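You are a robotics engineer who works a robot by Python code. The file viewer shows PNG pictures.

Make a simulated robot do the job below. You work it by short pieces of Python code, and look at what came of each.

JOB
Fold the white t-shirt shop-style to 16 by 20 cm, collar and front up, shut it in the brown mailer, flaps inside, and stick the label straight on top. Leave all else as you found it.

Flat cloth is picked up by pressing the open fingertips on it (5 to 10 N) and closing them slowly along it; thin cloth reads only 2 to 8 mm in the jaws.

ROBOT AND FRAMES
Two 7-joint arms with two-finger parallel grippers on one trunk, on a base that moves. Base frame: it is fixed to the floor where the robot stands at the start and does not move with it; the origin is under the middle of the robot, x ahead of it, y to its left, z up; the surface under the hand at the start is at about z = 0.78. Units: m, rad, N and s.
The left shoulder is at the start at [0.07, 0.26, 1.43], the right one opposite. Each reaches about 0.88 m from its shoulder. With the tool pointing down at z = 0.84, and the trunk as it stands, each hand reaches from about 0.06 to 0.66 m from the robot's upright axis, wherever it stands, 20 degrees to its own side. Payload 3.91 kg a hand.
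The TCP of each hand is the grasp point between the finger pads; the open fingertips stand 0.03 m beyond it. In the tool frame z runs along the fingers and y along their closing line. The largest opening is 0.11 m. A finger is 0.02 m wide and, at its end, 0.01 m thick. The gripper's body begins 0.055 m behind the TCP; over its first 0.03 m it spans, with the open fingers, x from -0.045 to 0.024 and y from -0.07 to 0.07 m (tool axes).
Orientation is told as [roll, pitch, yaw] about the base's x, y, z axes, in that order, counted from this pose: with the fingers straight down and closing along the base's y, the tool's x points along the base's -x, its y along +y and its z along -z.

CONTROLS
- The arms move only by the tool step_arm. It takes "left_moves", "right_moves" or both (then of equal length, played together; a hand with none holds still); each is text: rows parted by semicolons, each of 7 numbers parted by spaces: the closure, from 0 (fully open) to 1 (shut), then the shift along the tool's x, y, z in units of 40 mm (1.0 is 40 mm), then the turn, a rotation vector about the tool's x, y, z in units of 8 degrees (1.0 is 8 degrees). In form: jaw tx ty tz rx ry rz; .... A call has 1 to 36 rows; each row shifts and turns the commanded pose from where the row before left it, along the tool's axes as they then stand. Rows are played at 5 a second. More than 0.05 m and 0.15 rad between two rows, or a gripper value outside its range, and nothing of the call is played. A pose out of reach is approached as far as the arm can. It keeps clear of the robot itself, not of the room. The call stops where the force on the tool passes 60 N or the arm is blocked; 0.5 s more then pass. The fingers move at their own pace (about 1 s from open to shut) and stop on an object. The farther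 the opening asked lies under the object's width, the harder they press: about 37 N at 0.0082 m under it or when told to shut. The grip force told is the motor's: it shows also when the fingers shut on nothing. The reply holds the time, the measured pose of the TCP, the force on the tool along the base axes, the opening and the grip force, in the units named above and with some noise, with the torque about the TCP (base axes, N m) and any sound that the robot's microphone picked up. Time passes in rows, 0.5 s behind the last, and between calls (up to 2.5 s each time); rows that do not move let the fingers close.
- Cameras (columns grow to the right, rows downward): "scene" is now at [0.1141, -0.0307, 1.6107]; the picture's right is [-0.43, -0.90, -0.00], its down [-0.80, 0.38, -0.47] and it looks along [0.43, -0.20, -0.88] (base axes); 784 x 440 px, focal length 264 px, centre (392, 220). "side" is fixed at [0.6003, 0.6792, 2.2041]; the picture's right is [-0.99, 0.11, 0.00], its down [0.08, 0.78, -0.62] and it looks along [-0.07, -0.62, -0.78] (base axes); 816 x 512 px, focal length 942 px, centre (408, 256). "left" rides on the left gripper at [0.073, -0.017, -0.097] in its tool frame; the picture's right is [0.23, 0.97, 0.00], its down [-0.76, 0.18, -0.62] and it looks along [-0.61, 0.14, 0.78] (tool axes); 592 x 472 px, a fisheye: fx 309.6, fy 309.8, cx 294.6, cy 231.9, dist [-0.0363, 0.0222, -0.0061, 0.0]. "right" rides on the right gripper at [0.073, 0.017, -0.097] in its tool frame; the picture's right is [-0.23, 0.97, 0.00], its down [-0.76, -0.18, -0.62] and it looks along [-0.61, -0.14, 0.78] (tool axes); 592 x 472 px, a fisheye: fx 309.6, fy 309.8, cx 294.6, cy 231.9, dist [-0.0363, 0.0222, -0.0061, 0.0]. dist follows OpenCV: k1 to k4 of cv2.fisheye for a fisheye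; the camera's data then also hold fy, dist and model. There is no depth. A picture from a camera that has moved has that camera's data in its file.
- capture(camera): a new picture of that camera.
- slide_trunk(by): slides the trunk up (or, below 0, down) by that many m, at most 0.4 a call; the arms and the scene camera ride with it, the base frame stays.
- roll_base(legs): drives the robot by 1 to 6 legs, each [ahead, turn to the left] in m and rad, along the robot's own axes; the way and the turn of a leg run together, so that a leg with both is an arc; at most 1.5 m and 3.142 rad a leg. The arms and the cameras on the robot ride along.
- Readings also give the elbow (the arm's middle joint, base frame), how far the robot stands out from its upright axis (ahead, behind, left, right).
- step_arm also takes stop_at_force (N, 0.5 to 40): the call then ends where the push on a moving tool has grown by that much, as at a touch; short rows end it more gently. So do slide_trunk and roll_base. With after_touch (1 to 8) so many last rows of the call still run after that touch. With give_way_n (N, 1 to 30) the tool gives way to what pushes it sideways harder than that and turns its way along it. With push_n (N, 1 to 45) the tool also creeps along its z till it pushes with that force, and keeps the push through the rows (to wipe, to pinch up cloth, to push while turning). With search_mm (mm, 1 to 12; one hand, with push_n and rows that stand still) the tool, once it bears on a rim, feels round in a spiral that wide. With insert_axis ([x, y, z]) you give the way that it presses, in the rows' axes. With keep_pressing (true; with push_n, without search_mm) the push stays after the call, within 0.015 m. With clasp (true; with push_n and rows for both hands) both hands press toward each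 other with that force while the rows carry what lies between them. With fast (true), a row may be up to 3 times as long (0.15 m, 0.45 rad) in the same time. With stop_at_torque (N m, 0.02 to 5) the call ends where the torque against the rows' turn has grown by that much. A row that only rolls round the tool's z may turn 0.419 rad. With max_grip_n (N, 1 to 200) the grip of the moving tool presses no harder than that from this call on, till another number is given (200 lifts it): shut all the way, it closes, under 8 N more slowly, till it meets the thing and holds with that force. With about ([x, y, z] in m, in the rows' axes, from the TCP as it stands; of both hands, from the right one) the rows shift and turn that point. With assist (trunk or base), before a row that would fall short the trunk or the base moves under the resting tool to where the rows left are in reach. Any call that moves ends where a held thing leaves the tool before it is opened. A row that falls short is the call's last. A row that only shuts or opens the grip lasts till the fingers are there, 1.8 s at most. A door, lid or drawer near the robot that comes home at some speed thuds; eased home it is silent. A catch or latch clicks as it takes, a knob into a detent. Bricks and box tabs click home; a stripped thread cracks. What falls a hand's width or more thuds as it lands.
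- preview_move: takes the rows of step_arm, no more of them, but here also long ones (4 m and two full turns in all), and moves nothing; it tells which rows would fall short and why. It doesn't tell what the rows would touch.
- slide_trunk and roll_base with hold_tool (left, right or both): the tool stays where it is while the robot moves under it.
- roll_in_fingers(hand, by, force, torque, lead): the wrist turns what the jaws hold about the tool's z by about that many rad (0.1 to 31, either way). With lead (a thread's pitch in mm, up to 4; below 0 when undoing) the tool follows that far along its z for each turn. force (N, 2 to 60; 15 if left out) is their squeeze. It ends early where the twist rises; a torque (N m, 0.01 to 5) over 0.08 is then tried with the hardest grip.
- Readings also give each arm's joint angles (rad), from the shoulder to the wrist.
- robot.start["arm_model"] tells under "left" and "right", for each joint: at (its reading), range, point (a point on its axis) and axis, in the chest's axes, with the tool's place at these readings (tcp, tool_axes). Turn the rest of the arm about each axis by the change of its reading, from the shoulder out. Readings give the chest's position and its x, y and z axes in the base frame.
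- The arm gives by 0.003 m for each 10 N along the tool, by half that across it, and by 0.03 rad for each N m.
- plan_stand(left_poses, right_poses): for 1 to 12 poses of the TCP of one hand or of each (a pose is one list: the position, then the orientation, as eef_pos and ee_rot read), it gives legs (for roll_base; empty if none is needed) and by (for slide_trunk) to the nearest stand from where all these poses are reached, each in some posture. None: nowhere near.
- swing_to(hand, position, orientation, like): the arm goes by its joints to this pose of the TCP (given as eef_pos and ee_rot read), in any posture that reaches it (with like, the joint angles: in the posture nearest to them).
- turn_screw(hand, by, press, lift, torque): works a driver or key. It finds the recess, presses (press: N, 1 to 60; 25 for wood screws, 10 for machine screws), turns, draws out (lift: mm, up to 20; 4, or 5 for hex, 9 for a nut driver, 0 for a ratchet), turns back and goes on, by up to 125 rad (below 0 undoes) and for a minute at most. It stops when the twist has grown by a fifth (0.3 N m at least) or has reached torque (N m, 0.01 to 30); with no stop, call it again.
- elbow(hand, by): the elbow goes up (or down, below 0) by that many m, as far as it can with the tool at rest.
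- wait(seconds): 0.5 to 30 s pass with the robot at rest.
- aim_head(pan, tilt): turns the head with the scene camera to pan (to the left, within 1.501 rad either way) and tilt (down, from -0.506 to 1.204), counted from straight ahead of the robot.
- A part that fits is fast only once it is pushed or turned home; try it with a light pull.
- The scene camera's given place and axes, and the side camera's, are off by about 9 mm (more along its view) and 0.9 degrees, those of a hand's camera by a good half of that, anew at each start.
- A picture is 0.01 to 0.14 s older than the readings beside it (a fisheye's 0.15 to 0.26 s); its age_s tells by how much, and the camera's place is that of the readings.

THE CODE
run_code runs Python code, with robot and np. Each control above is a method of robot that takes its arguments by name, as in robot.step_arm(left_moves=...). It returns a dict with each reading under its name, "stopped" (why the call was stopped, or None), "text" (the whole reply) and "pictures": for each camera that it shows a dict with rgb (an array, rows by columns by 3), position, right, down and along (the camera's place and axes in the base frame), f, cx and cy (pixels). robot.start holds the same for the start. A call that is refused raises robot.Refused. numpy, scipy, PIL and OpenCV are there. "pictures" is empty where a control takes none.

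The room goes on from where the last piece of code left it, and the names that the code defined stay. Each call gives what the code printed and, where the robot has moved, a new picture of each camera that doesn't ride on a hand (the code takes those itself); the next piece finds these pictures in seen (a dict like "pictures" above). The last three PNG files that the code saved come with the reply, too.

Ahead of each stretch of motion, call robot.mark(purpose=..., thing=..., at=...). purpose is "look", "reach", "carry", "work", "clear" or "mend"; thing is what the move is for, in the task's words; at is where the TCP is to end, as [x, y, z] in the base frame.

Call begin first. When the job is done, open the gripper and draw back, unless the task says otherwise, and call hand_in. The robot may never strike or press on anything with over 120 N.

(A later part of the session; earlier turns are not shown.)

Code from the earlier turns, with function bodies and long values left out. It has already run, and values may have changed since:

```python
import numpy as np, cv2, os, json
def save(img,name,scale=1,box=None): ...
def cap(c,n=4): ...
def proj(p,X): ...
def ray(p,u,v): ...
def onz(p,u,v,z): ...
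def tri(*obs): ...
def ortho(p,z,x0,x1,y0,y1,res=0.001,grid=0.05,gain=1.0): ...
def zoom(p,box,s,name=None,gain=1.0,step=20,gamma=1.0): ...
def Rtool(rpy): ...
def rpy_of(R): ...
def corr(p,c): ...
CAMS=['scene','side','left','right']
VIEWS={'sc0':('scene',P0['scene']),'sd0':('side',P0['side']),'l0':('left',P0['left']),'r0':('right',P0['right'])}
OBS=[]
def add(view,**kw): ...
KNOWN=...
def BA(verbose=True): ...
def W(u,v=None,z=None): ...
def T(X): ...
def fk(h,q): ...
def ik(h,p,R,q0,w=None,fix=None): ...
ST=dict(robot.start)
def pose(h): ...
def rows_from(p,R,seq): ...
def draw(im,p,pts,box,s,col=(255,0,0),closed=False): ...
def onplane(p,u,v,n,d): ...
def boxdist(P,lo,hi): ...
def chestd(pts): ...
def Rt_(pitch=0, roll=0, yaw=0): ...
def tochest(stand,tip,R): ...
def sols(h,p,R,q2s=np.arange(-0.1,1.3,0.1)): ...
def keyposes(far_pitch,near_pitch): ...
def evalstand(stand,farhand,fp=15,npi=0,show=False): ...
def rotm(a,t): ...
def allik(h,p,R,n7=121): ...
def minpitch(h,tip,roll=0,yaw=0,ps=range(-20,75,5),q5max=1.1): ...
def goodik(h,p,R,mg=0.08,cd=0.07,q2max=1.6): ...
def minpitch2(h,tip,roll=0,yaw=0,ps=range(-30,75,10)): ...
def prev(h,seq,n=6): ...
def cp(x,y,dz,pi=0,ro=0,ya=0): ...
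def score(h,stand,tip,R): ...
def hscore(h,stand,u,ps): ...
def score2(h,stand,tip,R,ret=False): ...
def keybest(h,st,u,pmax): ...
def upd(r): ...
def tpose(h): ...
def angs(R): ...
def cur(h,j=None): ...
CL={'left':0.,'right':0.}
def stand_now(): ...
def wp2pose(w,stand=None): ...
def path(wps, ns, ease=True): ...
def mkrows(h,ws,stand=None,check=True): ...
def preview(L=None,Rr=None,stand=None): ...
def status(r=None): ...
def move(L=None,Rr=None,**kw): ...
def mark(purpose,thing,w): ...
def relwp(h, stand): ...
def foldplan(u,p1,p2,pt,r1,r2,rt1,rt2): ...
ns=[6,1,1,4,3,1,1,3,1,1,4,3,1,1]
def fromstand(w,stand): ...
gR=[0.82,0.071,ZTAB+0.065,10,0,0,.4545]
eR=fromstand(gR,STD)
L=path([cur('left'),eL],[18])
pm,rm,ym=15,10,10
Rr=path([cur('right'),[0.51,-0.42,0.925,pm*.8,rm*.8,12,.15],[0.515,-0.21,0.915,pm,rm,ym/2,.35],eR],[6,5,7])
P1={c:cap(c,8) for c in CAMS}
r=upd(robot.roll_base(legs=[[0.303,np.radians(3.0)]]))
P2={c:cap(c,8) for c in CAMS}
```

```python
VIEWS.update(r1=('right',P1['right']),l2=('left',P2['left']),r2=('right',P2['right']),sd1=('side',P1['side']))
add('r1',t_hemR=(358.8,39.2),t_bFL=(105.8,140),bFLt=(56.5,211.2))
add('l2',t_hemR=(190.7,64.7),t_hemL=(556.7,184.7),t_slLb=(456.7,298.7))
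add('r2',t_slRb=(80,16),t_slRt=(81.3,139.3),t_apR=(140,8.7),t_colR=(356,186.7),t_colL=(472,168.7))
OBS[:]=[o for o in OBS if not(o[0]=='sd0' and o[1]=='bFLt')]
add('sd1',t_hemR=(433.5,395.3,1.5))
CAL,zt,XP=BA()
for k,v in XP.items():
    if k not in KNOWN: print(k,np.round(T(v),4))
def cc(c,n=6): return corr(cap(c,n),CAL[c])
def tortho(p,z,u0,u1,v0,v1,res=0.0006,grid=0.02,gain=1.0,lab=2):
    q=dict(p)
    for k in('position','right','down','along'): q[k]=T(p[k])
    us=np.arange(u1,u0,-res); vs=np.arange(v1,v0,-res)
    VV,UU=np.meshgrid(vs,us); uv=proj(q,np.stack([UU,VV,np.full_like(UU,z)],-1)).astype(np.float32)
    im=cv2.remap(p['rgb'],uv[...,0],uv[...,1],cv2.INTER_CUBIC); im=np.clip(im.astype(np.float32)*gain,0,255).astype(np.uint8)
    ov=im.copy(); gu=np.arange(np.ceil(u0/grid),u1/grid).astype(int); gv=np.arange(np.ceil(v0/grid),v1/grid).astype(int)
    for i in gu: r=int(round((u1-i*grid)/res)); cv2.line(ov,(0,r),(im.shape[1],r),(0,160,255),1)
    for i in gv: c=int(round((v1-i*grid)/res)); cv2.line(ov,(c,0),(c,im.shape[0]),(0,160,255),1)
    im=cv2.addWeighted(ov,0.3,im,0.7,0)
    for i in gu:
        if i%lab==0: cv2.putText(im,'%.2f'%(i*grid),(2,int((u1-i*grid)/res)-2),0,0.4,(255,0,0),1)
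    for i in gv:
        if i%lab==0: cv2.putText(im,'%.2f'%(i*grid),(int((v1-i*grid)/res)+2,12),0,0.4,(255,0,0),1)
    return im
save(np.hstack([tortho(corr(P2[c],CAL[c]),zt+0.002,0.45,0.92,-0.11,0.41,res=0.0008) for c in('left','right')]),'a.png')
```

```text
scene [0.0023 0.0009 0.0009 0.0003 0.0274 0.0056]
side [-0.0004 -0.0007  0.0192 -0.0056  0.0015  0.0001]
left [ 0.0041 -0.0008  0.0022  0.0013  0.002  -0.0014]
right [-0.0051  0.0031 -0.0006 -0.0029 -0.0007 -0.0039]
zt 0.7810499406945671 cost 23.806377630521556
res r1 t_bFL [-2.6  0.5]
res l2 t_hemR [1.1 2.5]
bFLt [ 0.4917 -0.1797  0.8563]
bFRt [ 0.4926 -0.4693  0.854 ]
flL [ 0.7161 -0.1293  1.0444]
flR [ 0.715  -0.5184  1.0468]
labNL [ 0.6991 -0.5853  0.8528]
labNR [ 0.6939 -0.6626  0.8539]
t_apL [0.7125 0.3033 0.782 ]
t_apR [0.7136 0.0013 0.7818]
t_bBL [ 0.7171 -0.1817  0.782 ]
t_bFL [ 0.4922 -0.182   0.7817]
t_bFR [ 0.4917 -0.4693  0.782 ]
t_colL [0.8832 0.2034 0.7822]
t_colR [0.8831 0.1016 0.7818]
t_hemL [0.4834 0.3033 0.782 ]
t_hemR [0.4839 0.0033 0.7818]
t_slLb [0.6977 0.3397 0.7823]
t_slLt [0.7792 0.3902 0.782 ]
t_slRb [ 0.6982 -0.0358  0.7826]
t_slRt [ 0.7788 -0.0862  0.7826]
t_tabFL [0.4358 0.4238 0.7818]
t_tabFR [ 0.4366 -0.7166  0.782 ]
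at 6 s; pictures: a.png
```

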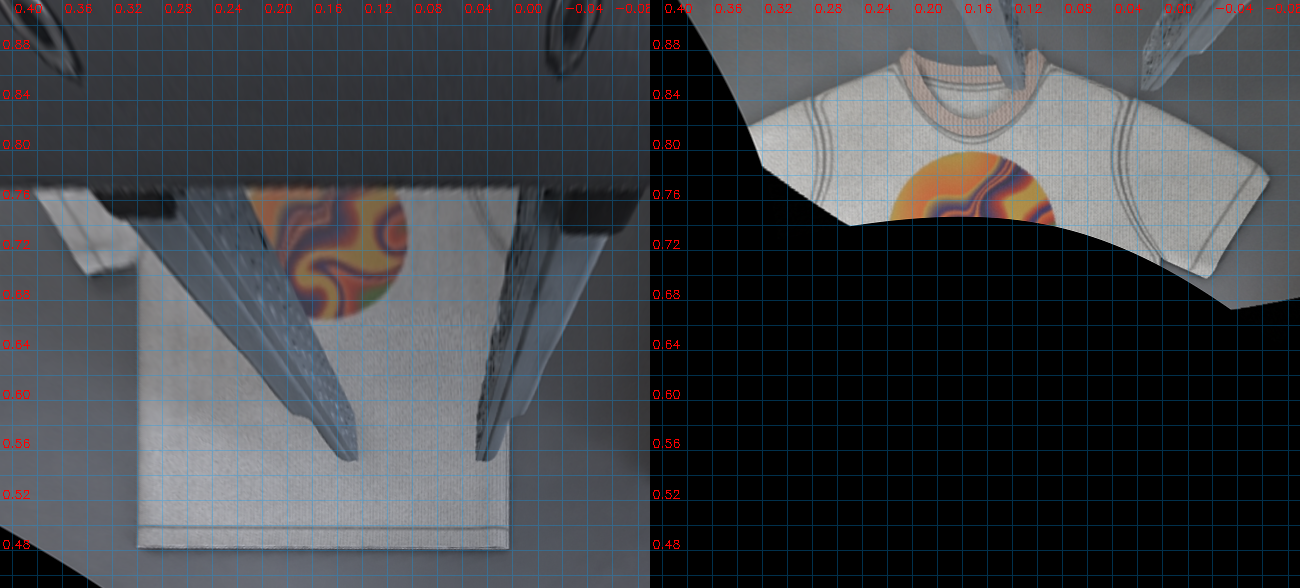

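```python
ZTAB=0.781; J60=1-0.06/0.11
L=path([cur('left')]+foldplan(0.512,15,10,30,5,20,10,25),[1]+ns[1:],False); Rr=path([cur('right')]+foldplan(0.818,10,25,30,15,5,25,10),[1]+ns[1:],False)
print(preview(L,Rr))
gL=np.array([0.511,0.071,0.790,15,0,0,J60]); gR=np.array([0.817,0.071,0.789,10,0,0,J60])
mark('reach','white t-shirt',gR)
r=move(path([cur('left'),gL],[4]),path([cur('right'),gR],[4]))
def still(h,n,j=None): return '; '.join(['%.4f 0 0 0 0 0 0'%(CL[h] if j is None else j)]*n)
r=upd(robot.step_arm(left_moves=still('left',5),right_moves=still('right',5),push_n=7)); status(r)
def hands(name='a.png',box=(0,0,592,330),s=1.3,gain=1.1):
    H={c:cc(c,3) for c in('left','right')}
    save(np.hstack([zoom(H[c],box,s,gain=gain,step=50) for c in('left','right')]),name); return H
H=hands()
```

```text
every row is in reach
left [0.5125 0.0711 0.79  ] [14.9 -0.3 -0.1] w 0.059 g 0.1 F [-0.2 -0.1 -0.1] q [ 0.21  0.02 -1.65  1.5   0.24 -1.4   1.09] el [0.35 0.36 1.06]
right [0.8185 0.0717 0.788 ] [10.   0.   0.1] w 0.06 g 0.0 F [-0.1 -0.1 -0.4] q [ 0.18 -0.04 -0.3   1.29  0.35 -1.32  0.28] el [ 0.52 -0.08  1.06]
{"left joints allow a turn about the tool's z of": [3.491, -1.92], "right joints allow a turn about the tool's z of": [0.698, -6.109]}
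t 7.8
left [0.5137 0.0715 0.7846] [14.9 -0.2 -0.1] w 0.059 g 0.0 F [0.2 1.2 5.8] q [ 0.21  0.01 -1.64  1.48  0.24 -1.38  1.09] el [0.35 0.36 1.06]
right [0.8195 0.0718 0.7837] [10.   0.   0.1] w 0.06 g 0.1 F [-1.6 -0.6  7.2] q [ 0.19 -0.05 -0.29  1.26  0.34 -1.3   0.28] el [ 0.52 -0.08  1.06]
{'left_mean force': [-0.38, 0.26, 2.61], 'right_mean force': [-0.53, -0.19, 3.16], "left joints allow a turn about the tool's z of": [3.316, -1.92], "right joints allow a turn about the tool's z of": [0.524, -6.109]}
t 8.9
at 9 s; pictures: scene, side, a.png
```

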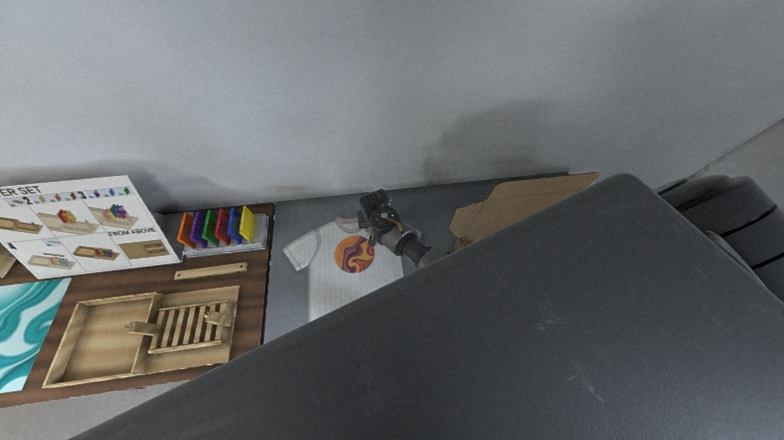

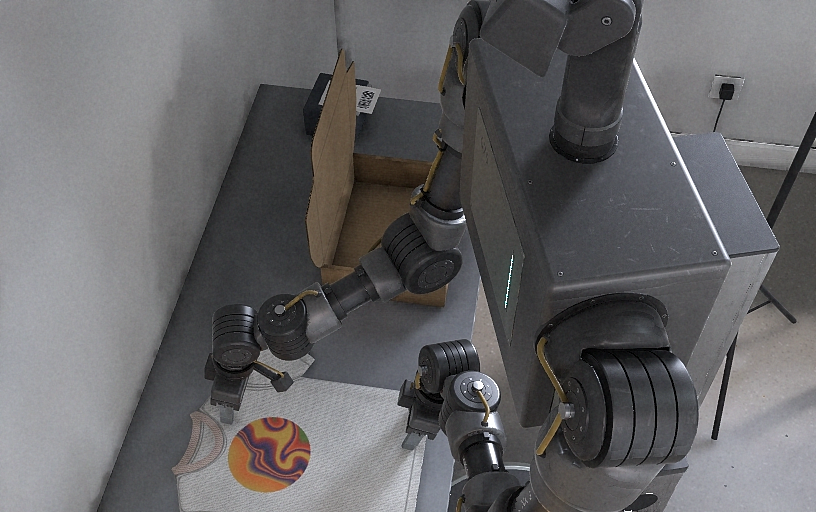

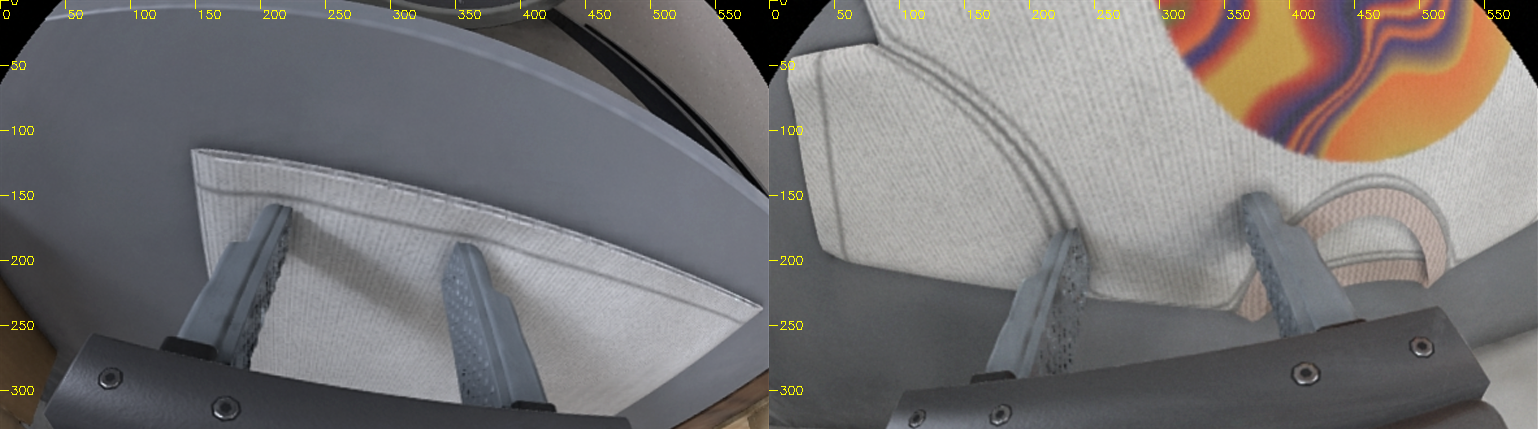

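```python
def pinchrows(h,dy,n=10,j0=None,hold=3):
    j0=CL[h] if j0 is None else j0; out=[]
    jj=np.linspace(j0,1-0.012/0.11,n+1)[1:]; tot=(1-j0)*0.11-0.005; prev=0
    for j in list(jj)+[1.0]:
        d=dy*min((j-j0)*0.11,tot)/tot; out.append('%.4f 0 %.4f 0 0 0 0'%(j,(d-prev)/0.04)); prev=d
    return '; '.join(out+['1 0 0 0 0 0 0']*hold)
mark('work','white t-shirt',cur('right')+[0,0.0275,0,0,0,0,0])
r=upd(robot.step_arm(left_moves=pinchrows('left',0.0275),right_moves=pinchrows('right',0.0275),push_n=7)); CL.update(left=1.,right=1.); status(r)
H=hands()
S=cc('side',4); zoom(S,(160,300,460,512),4,'b.png',gain=1.2)
```

```text
left [0.5143 0.0975 0.7846] [14.8 -0.3  0. ] w 0.0048 g 10.1 F [ 0.4 -1.8  6.8] q [ 0.2   0.08 -1.6   1.54  0.23 -1.38  1.06] el [0.34 0.38 1.06]
right [0.8197 0.0988 0.7837] [ 9.7 -0.  -0.2] w 0.0041 g 14.0 F [-0.3 -1.4  6.8] q [ 0.23 -0.08 -0.34  1.2   0.37 -1.29  0.31] el [ 0.53 -0.06  1.07]
{'left_mean force': [-0.12, -1.46, 6.99], 'right_mean force': [-0.8, -1.51, 7.05], "left joints allow a turn about the tool's z of": [3.84, -2.269], "right joints allow a turn about the tool's z of": [0.349, -6.109]}
t 11.9
at 12 s; pictures: scene, side, a.png, b.png
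```

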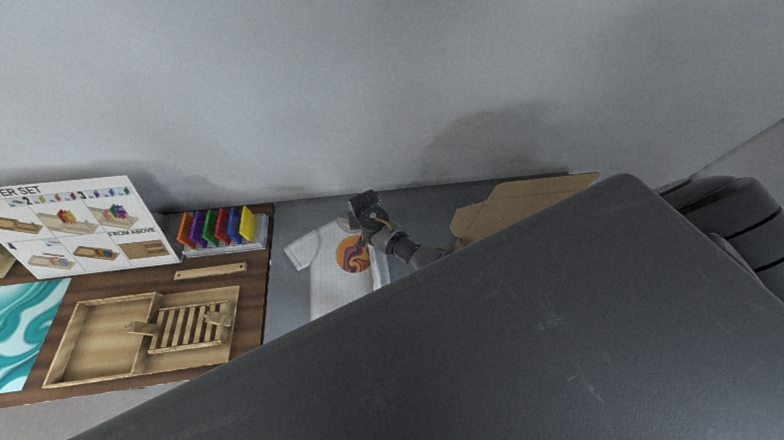

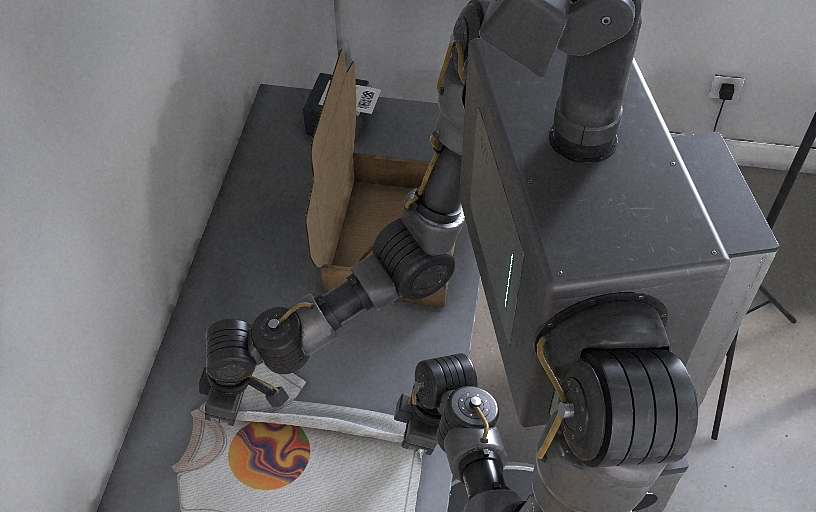

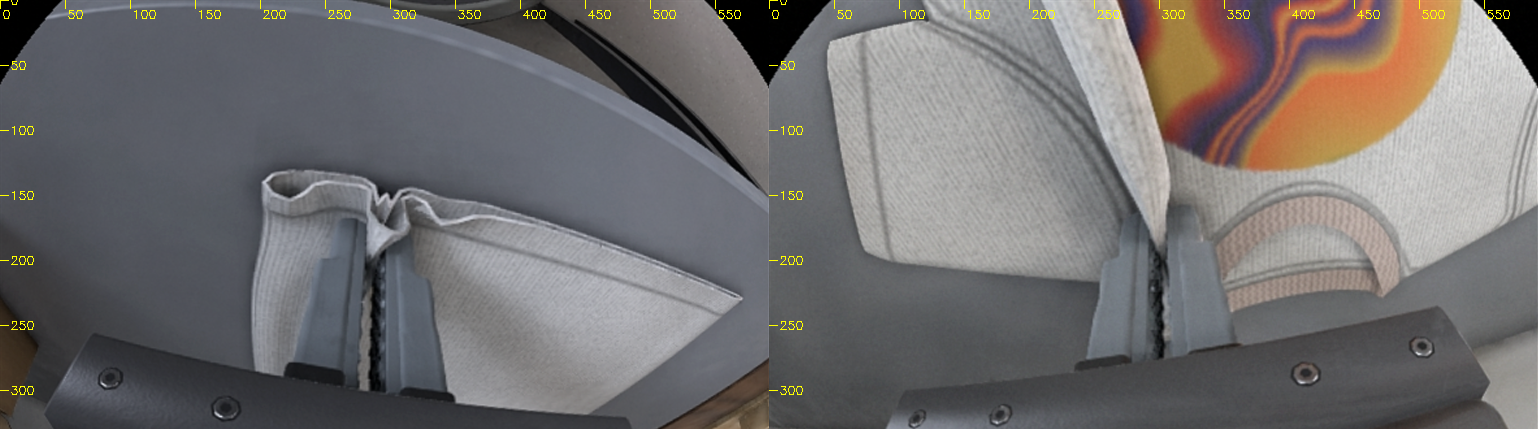

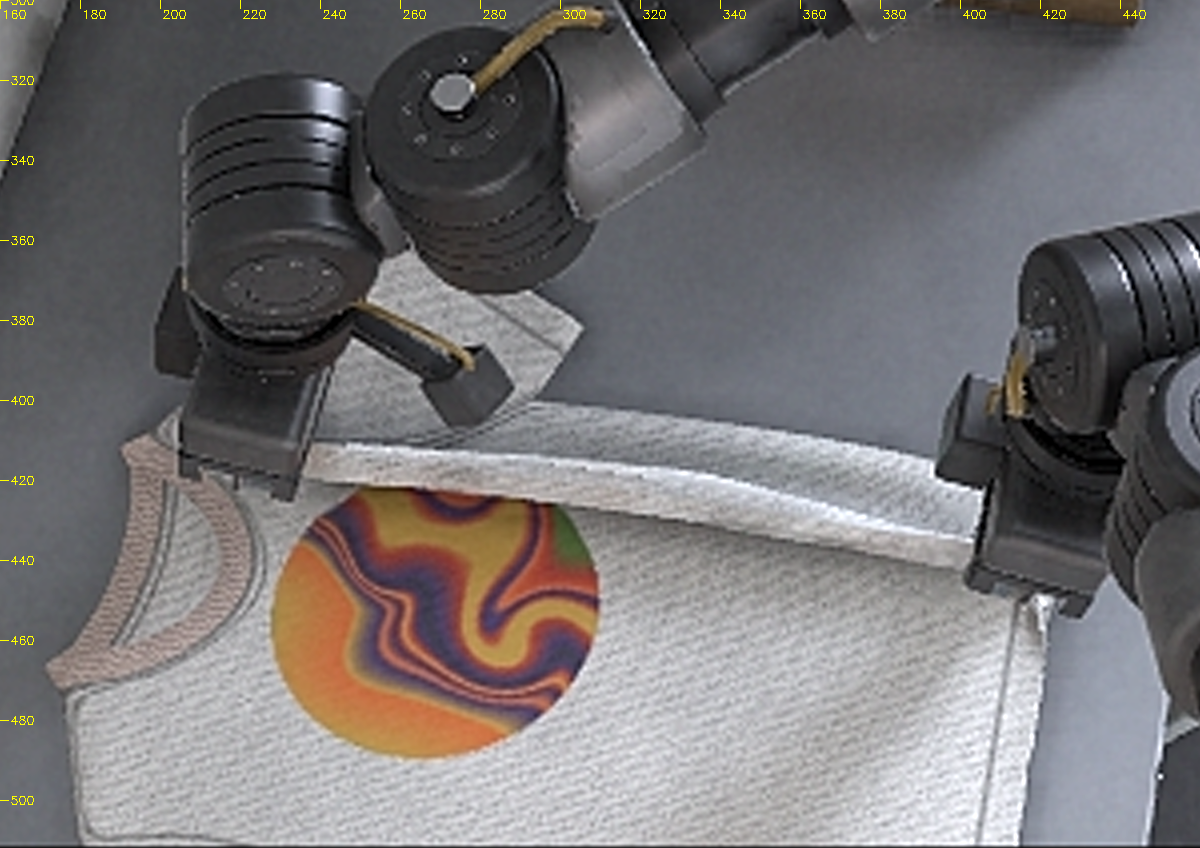

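```python
H={c:cc(c,8) for c in('left','right')}
zoom(H['left'],(185,115,385,265),6,'a.png',gain=1.35,step=10)
zoom(H['right'],(200,0,400,260),4,'b.png',gain=1.2,step=10)
save(np.hstack([tortho(H[c],0.784,0.45,0.92,-0.11,0.41,res=0.0008) for c in('left','right')]),'c.png')
```

```text
at 12 s; pictures: a.png, b.png, c.png
```

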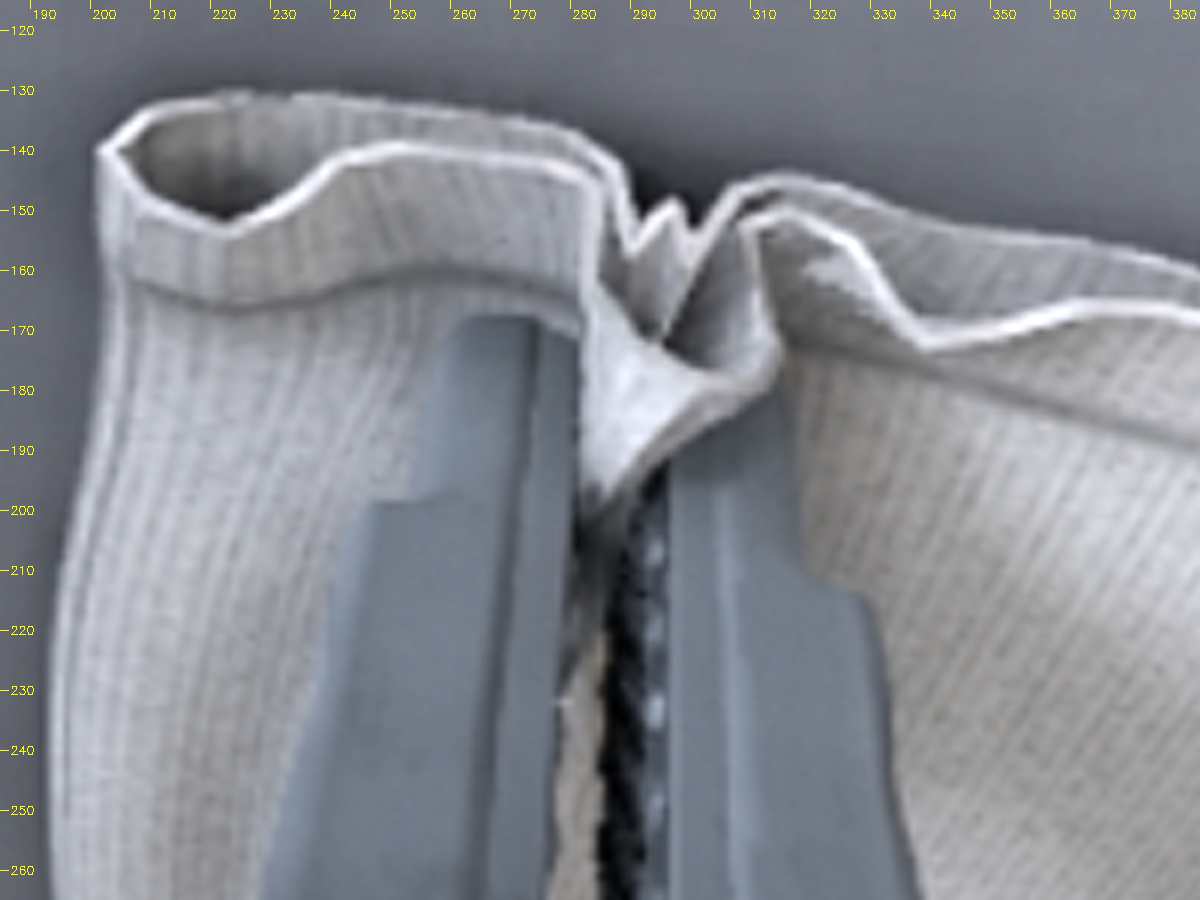

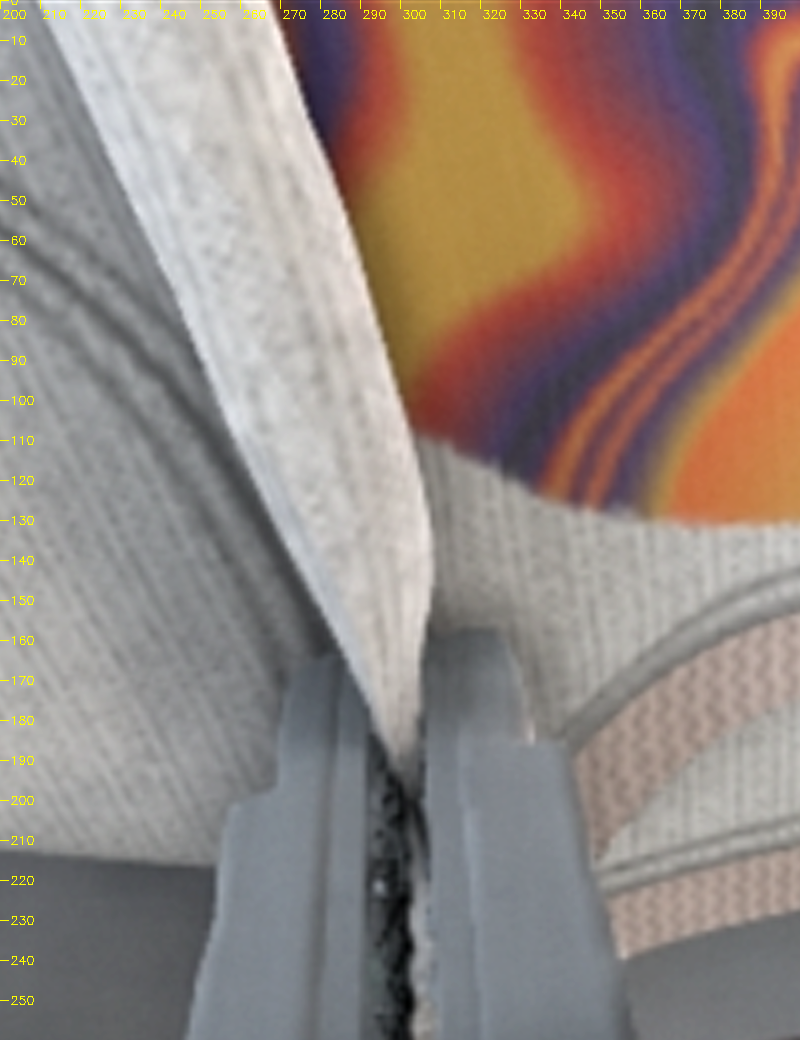

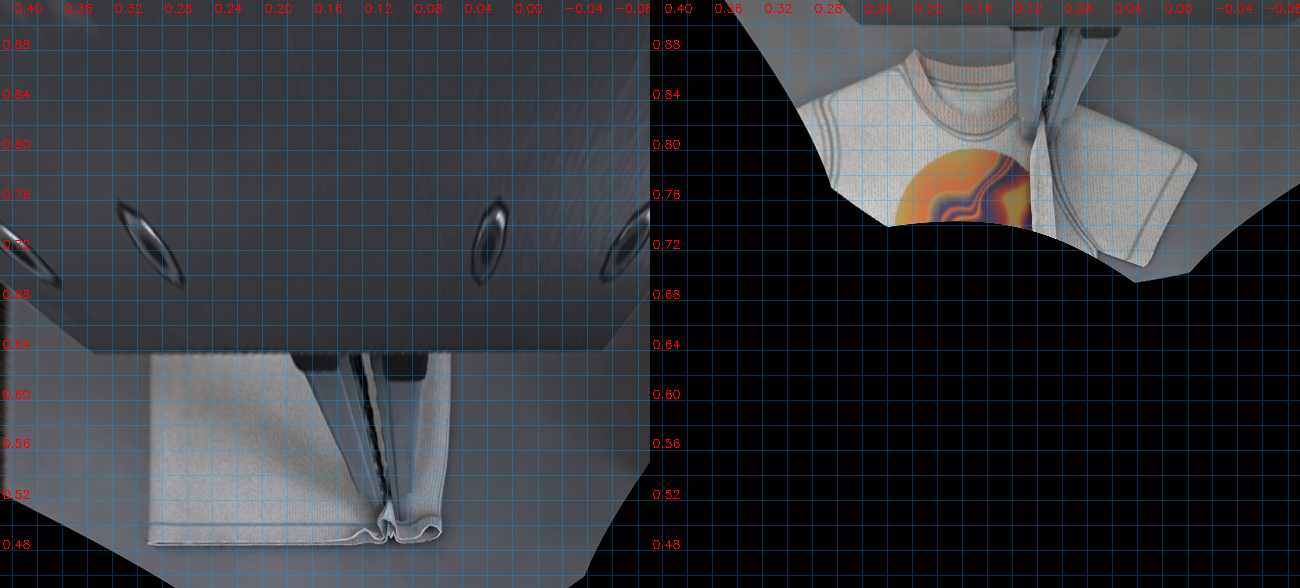

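```python
a=cur('left'); b=cur('right')
for pn,pf,rn,rf in [(22,18,10,15),(25,20,10,20),(30,30,10,25)]:
    tL=np.array([0.513,0.222,ZTAB+0.14,pn,rn,0,1]); tR=np.array([0.823,0.222,ZTAB+0.14,pf,rf,0,1])
    L=path([a,tL],[12]); Rr=path([b,tR],[12])
    L[:,2]=np.maximum(L[:,2],a[2]+0.003); Rr[:,2]=np.maximum(Rr[:,2],b[2]+0.003)
    t=preview(L,Rr); print(pn,pf,t)
    if t.startswith('every'): break
mark('work','white t-shirt',tR)
r=move(L,Rr)
H=hands(box=(0,0,592,330))
S=cc('side',4); zoom(S,(160,300,460,512),4,'b.png',gain=1.2)
C=cc('scene',6); zoom(C,(260,170,460,330),6,'c.png',gain=1.3)
```

```text
22 18 every row is in reach
left [0.5135 0.2231 0.9187] [21.8 10.2 -0. ] w 0.0047 g 9.5 F [ 0.5 -0.2 -0.4] q [ 0.59  0.29 -1.94  2.14  0.27 -1.85  1.3 ] el [0.43 0.5  1.12]
right [0.8219 0.2225 0.9177] [17.7 14.9  0.2] w 0.0041 g 14.4 F [-1.   0.  -0.5] q [ 0.26 -0.13 -0.49  1.52  0.35 -1.41  0.52] el [ 0.53 -0.04  1.08]
{"left joints allow a turn about the tool's z of": [1.047, -1.745], "right joints allow a turn about the tool's z of": [0.0, -6.283]}
t 14.7
at 16 s; pictures: scene, side, a.png, b.png, c.png
```

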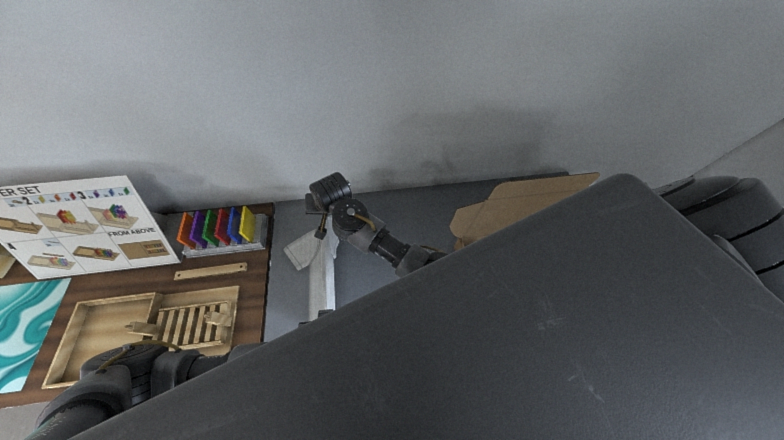

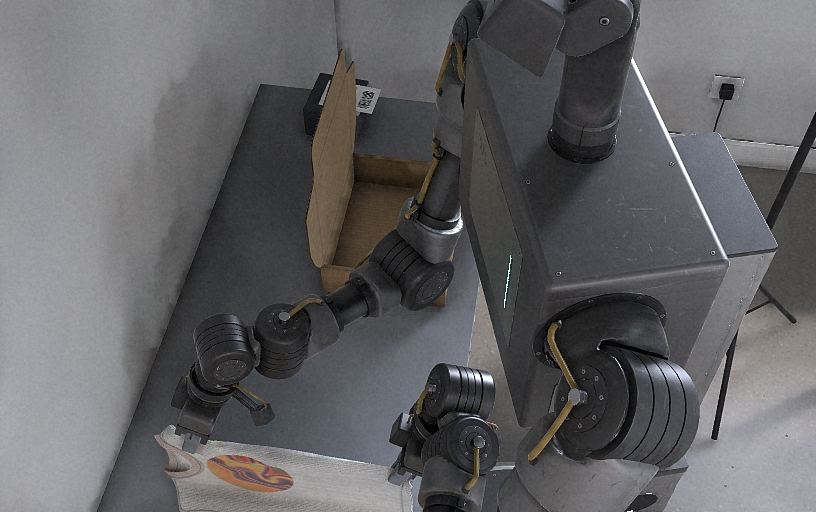

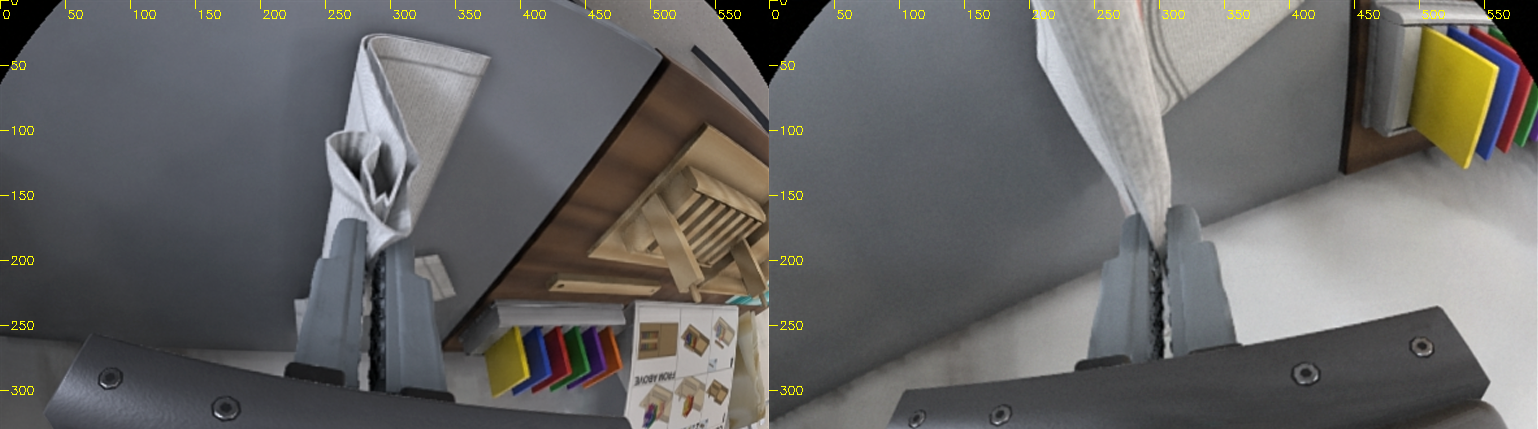

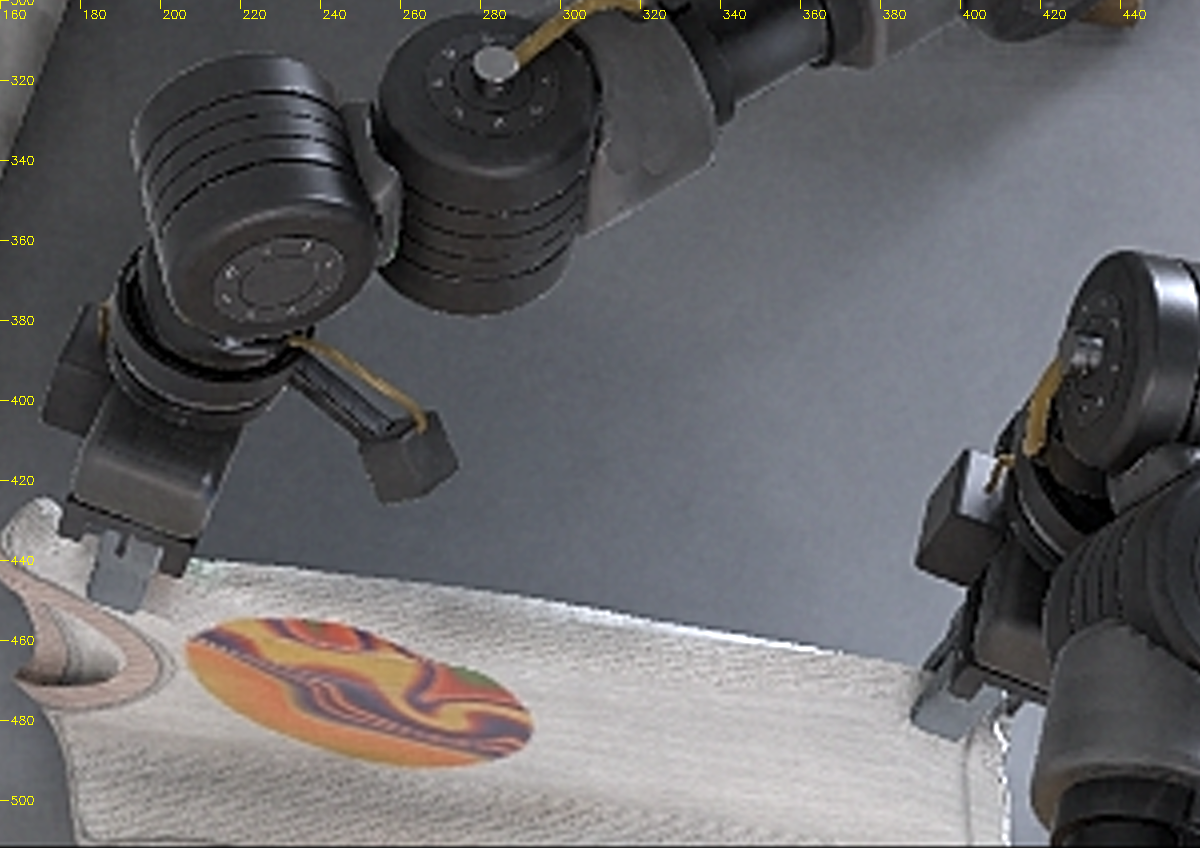

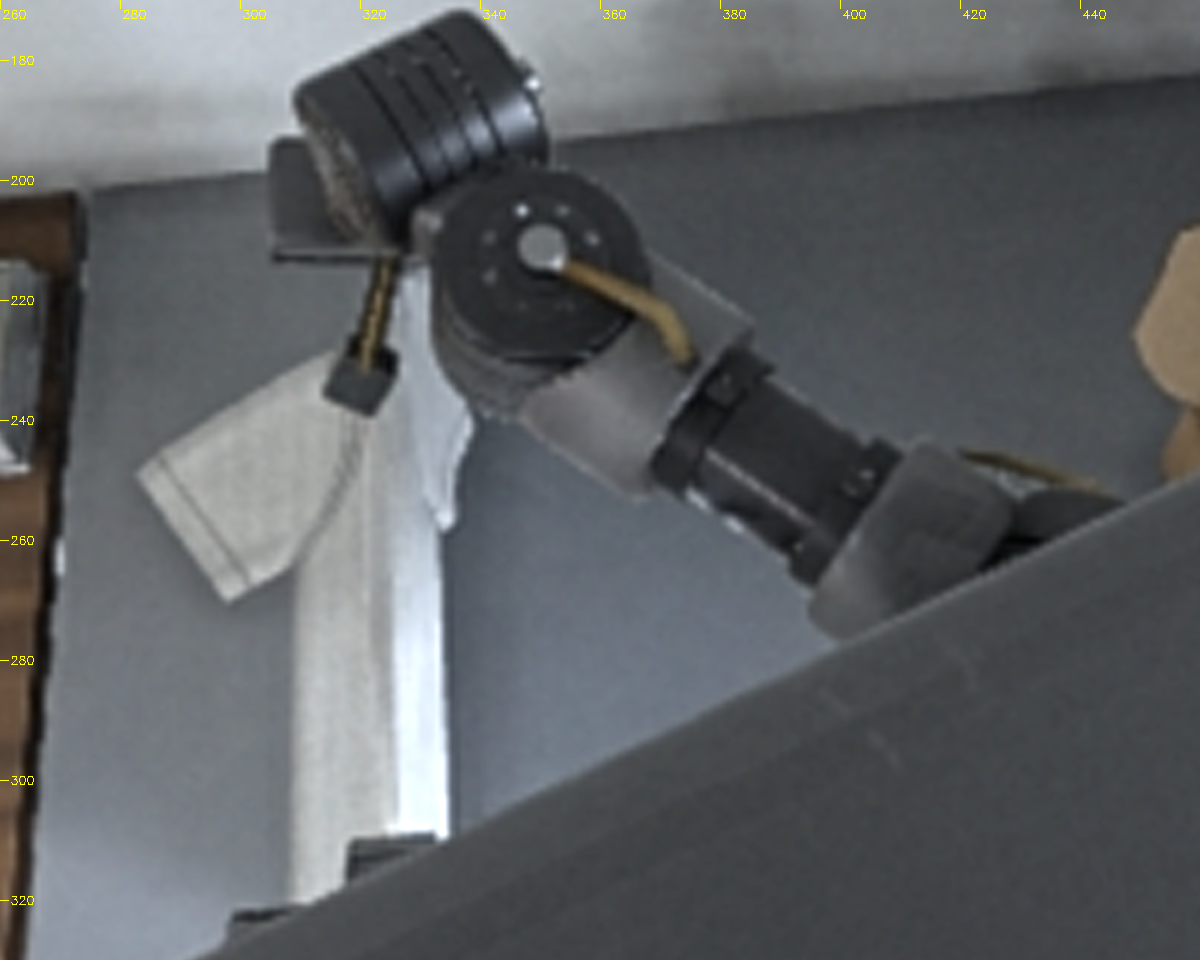

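```python
H={c:cc(c,8) for c in('left','right')}
zoom(H['left'],(190,10,400,280),4,'a.png',gain=1.3,step=10)
zoom(H['right'],(170,0,400,200),4,'b.png',gain=1.2,step=10)
for z in (0.783,0.80,0.82,0.85):
    print(z,np.round(T(onz(C,338.5,240,z)),3),np.round(T(onz(C,334,258,z)),3),np.round(T(onz(H['left'],227,230,z)),3),np.round(T(onz(H['right'],206,45,z)),3))
print('left sleeve',np.round(T(onz(C,282.7,249,0.783)),3),np.round(T(onz(C,298,270.5,0.783)),3),'hemL',np.round(T(onz(H['left'],377,43,0.783)),3),'foot',np.round(T(onz(H['left'],285,26,0.783)),3))
```

```text
0.783 [0.79  0.204 0.783] [0.727 0.222 0.783] [0.8   0.201 0.783] [0.784 0.201 0.783]
0.8 [0.782 0.202 0.8  ] [0.721 0.219 0.8  ] [0.769 0.201 0.8  ] [0.779 0.202 0.8  ]
0.82 [0.773 0.199 0.82 ] [0.713 0.216 0.82 ] [0.733 0.2   0.82 ] [0.773 0.202 0.82 ]
0.85 [0.759 0.195 0.85 ] [0.701 0.211 0.85 ] [0.679 0.199 0.85 ] [0.764 0.203 0.85 ]
left sleeve [0.781 0.389 0.783] [0.7   0.337 0.783] hemL [0.488 0.301 0.783] foot [0.49  0.228 0.783]
at 16 s; pictures: a.png, b.png
```

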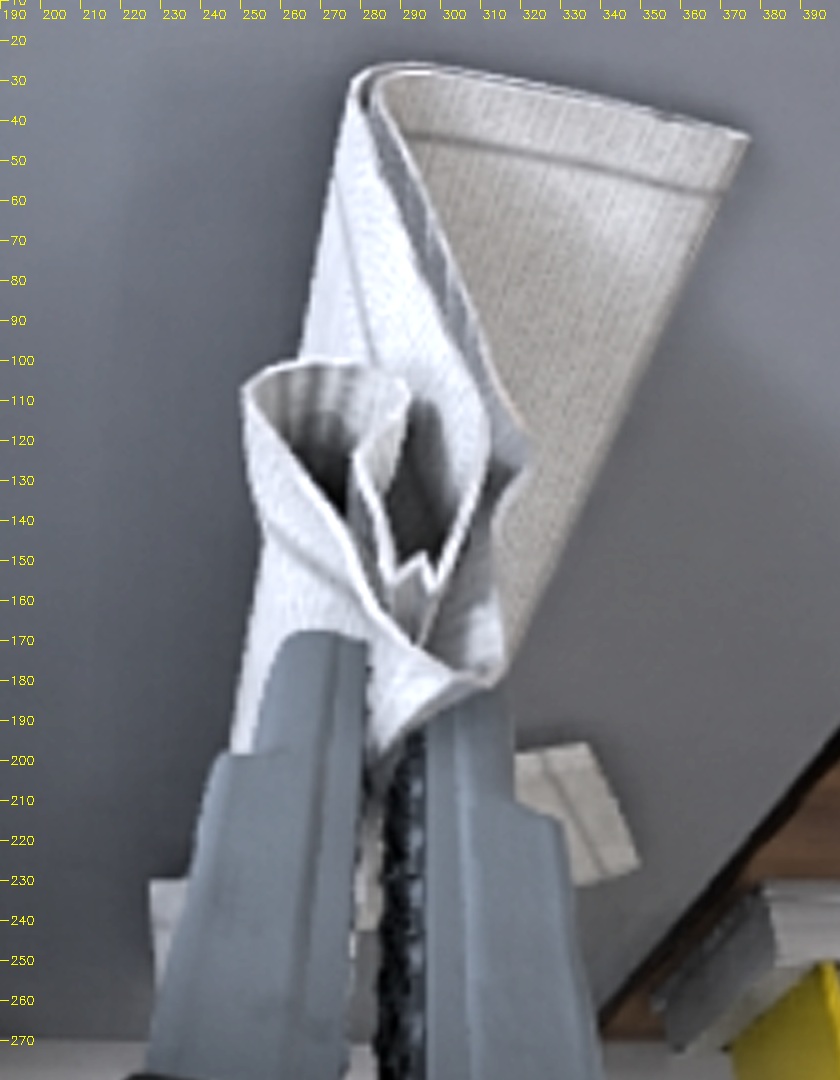

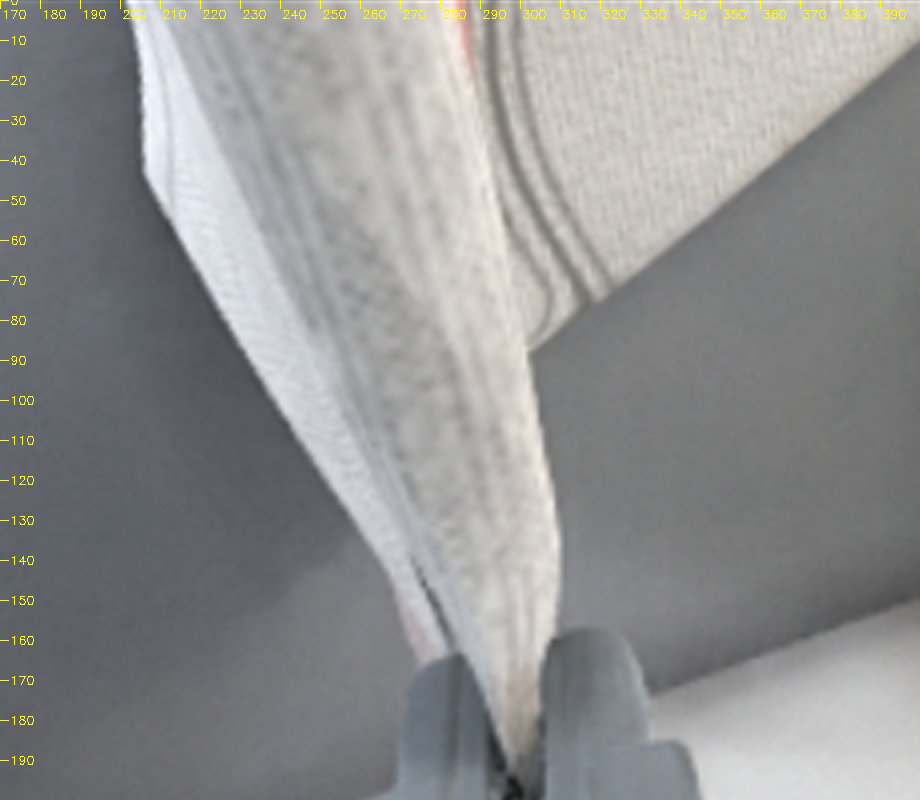

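```python
Z=ZTAB
def lay1(h,u,p0,p1,r0,r1):
    return [cur(h),[u,0.15,Z+0.082,(p0+p1)/2,(2*r0+r1)/3,0,1],[u,0.105,Z+0.04,p1,(r0+2*r1)/3,0,1],[u,0.06,Z+0.012,p1,r1,0,1]]
def nxt(u,p1,r1,p2,pt,rt,r2):
    return [[u,0.025,Z+0.04,p1,r1,0,.6],[u,0.05,Z+0.07,p1,r1/2,0,.45],[u,0.197,Z+0.06,p2,0,0,.45],[u,0.197,Z+0.003,p2,0,0,.45],[u,0.17,Z+0.003,p2,0,0,1],[u,0.035,Z+0.14,pt,-rt,0,1],[u,0.13,Z+0.04,p2,-r2,0,1],[u,0.18,Z+0.012,p2,-r2,0,1],[u,0.22,Z+0.05,p2,-r2,0,.5]]
n2=[3,2,2,1,1,3,1,1,5,4,2,1]
for rn,rf,pn in [(15,25,18),(20,30,18),(25,35,18),(25,35,12),(30,35,22)]:
    L=path(lay1('left',0.5135,22,pn,10,rn)+nxt(0.5135,pn,rn,10,22,20,25),n2,False); Rr=path(lay1('right',0.822,18,12,15,rf)+nxt(0.822,12,rf,18,18,5,15),n2,False)
    print(rn,rf,pn,preview(L,Rr)[:260])
```

```text
15 25 18 left hand would fall short: row 5 (row 5: the arm would meet the other arm; short by 0.022 m and 0.017 rad; another posture of the arm reaches the last pose; with assist the robot looks for a place from which the rows are in reach)
20 30 18 left hand would fall short: row 4, 5, 6, 7, 8, 9 (row 4: the arm would meet the other arm; short by 0.009 m and 0.017 rad; another posture of the arm reaches the last pose; with assist the robot looks for a place from which the rows are in reach)
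25 35 18 left hand would fall short: row 4 (row 4: the arm would meet the other arm; short by 0.02 m and 0.035 rad; another posture of the arm reaches the last pose; with assist the robot looks for a place from which the rows are in reach)
25 35 12 left hand would fall short: row 4 (row 4: the arm would meet the other arm; short by 0.021 m and 0.035 rad; another posture of the arm reaches the last pose; with assist the robot looks for a place from which the rows are in reach)
30 35 22 left hand would fall short: row 4 (row 4: the arm would meet the other arm; short by 0.012 m and 0.017 rad; another posture of the arm reaches the last pose; with assist the robot looks for a place from which the rows are in reach)
at 16 s; pictures: scene, side
```

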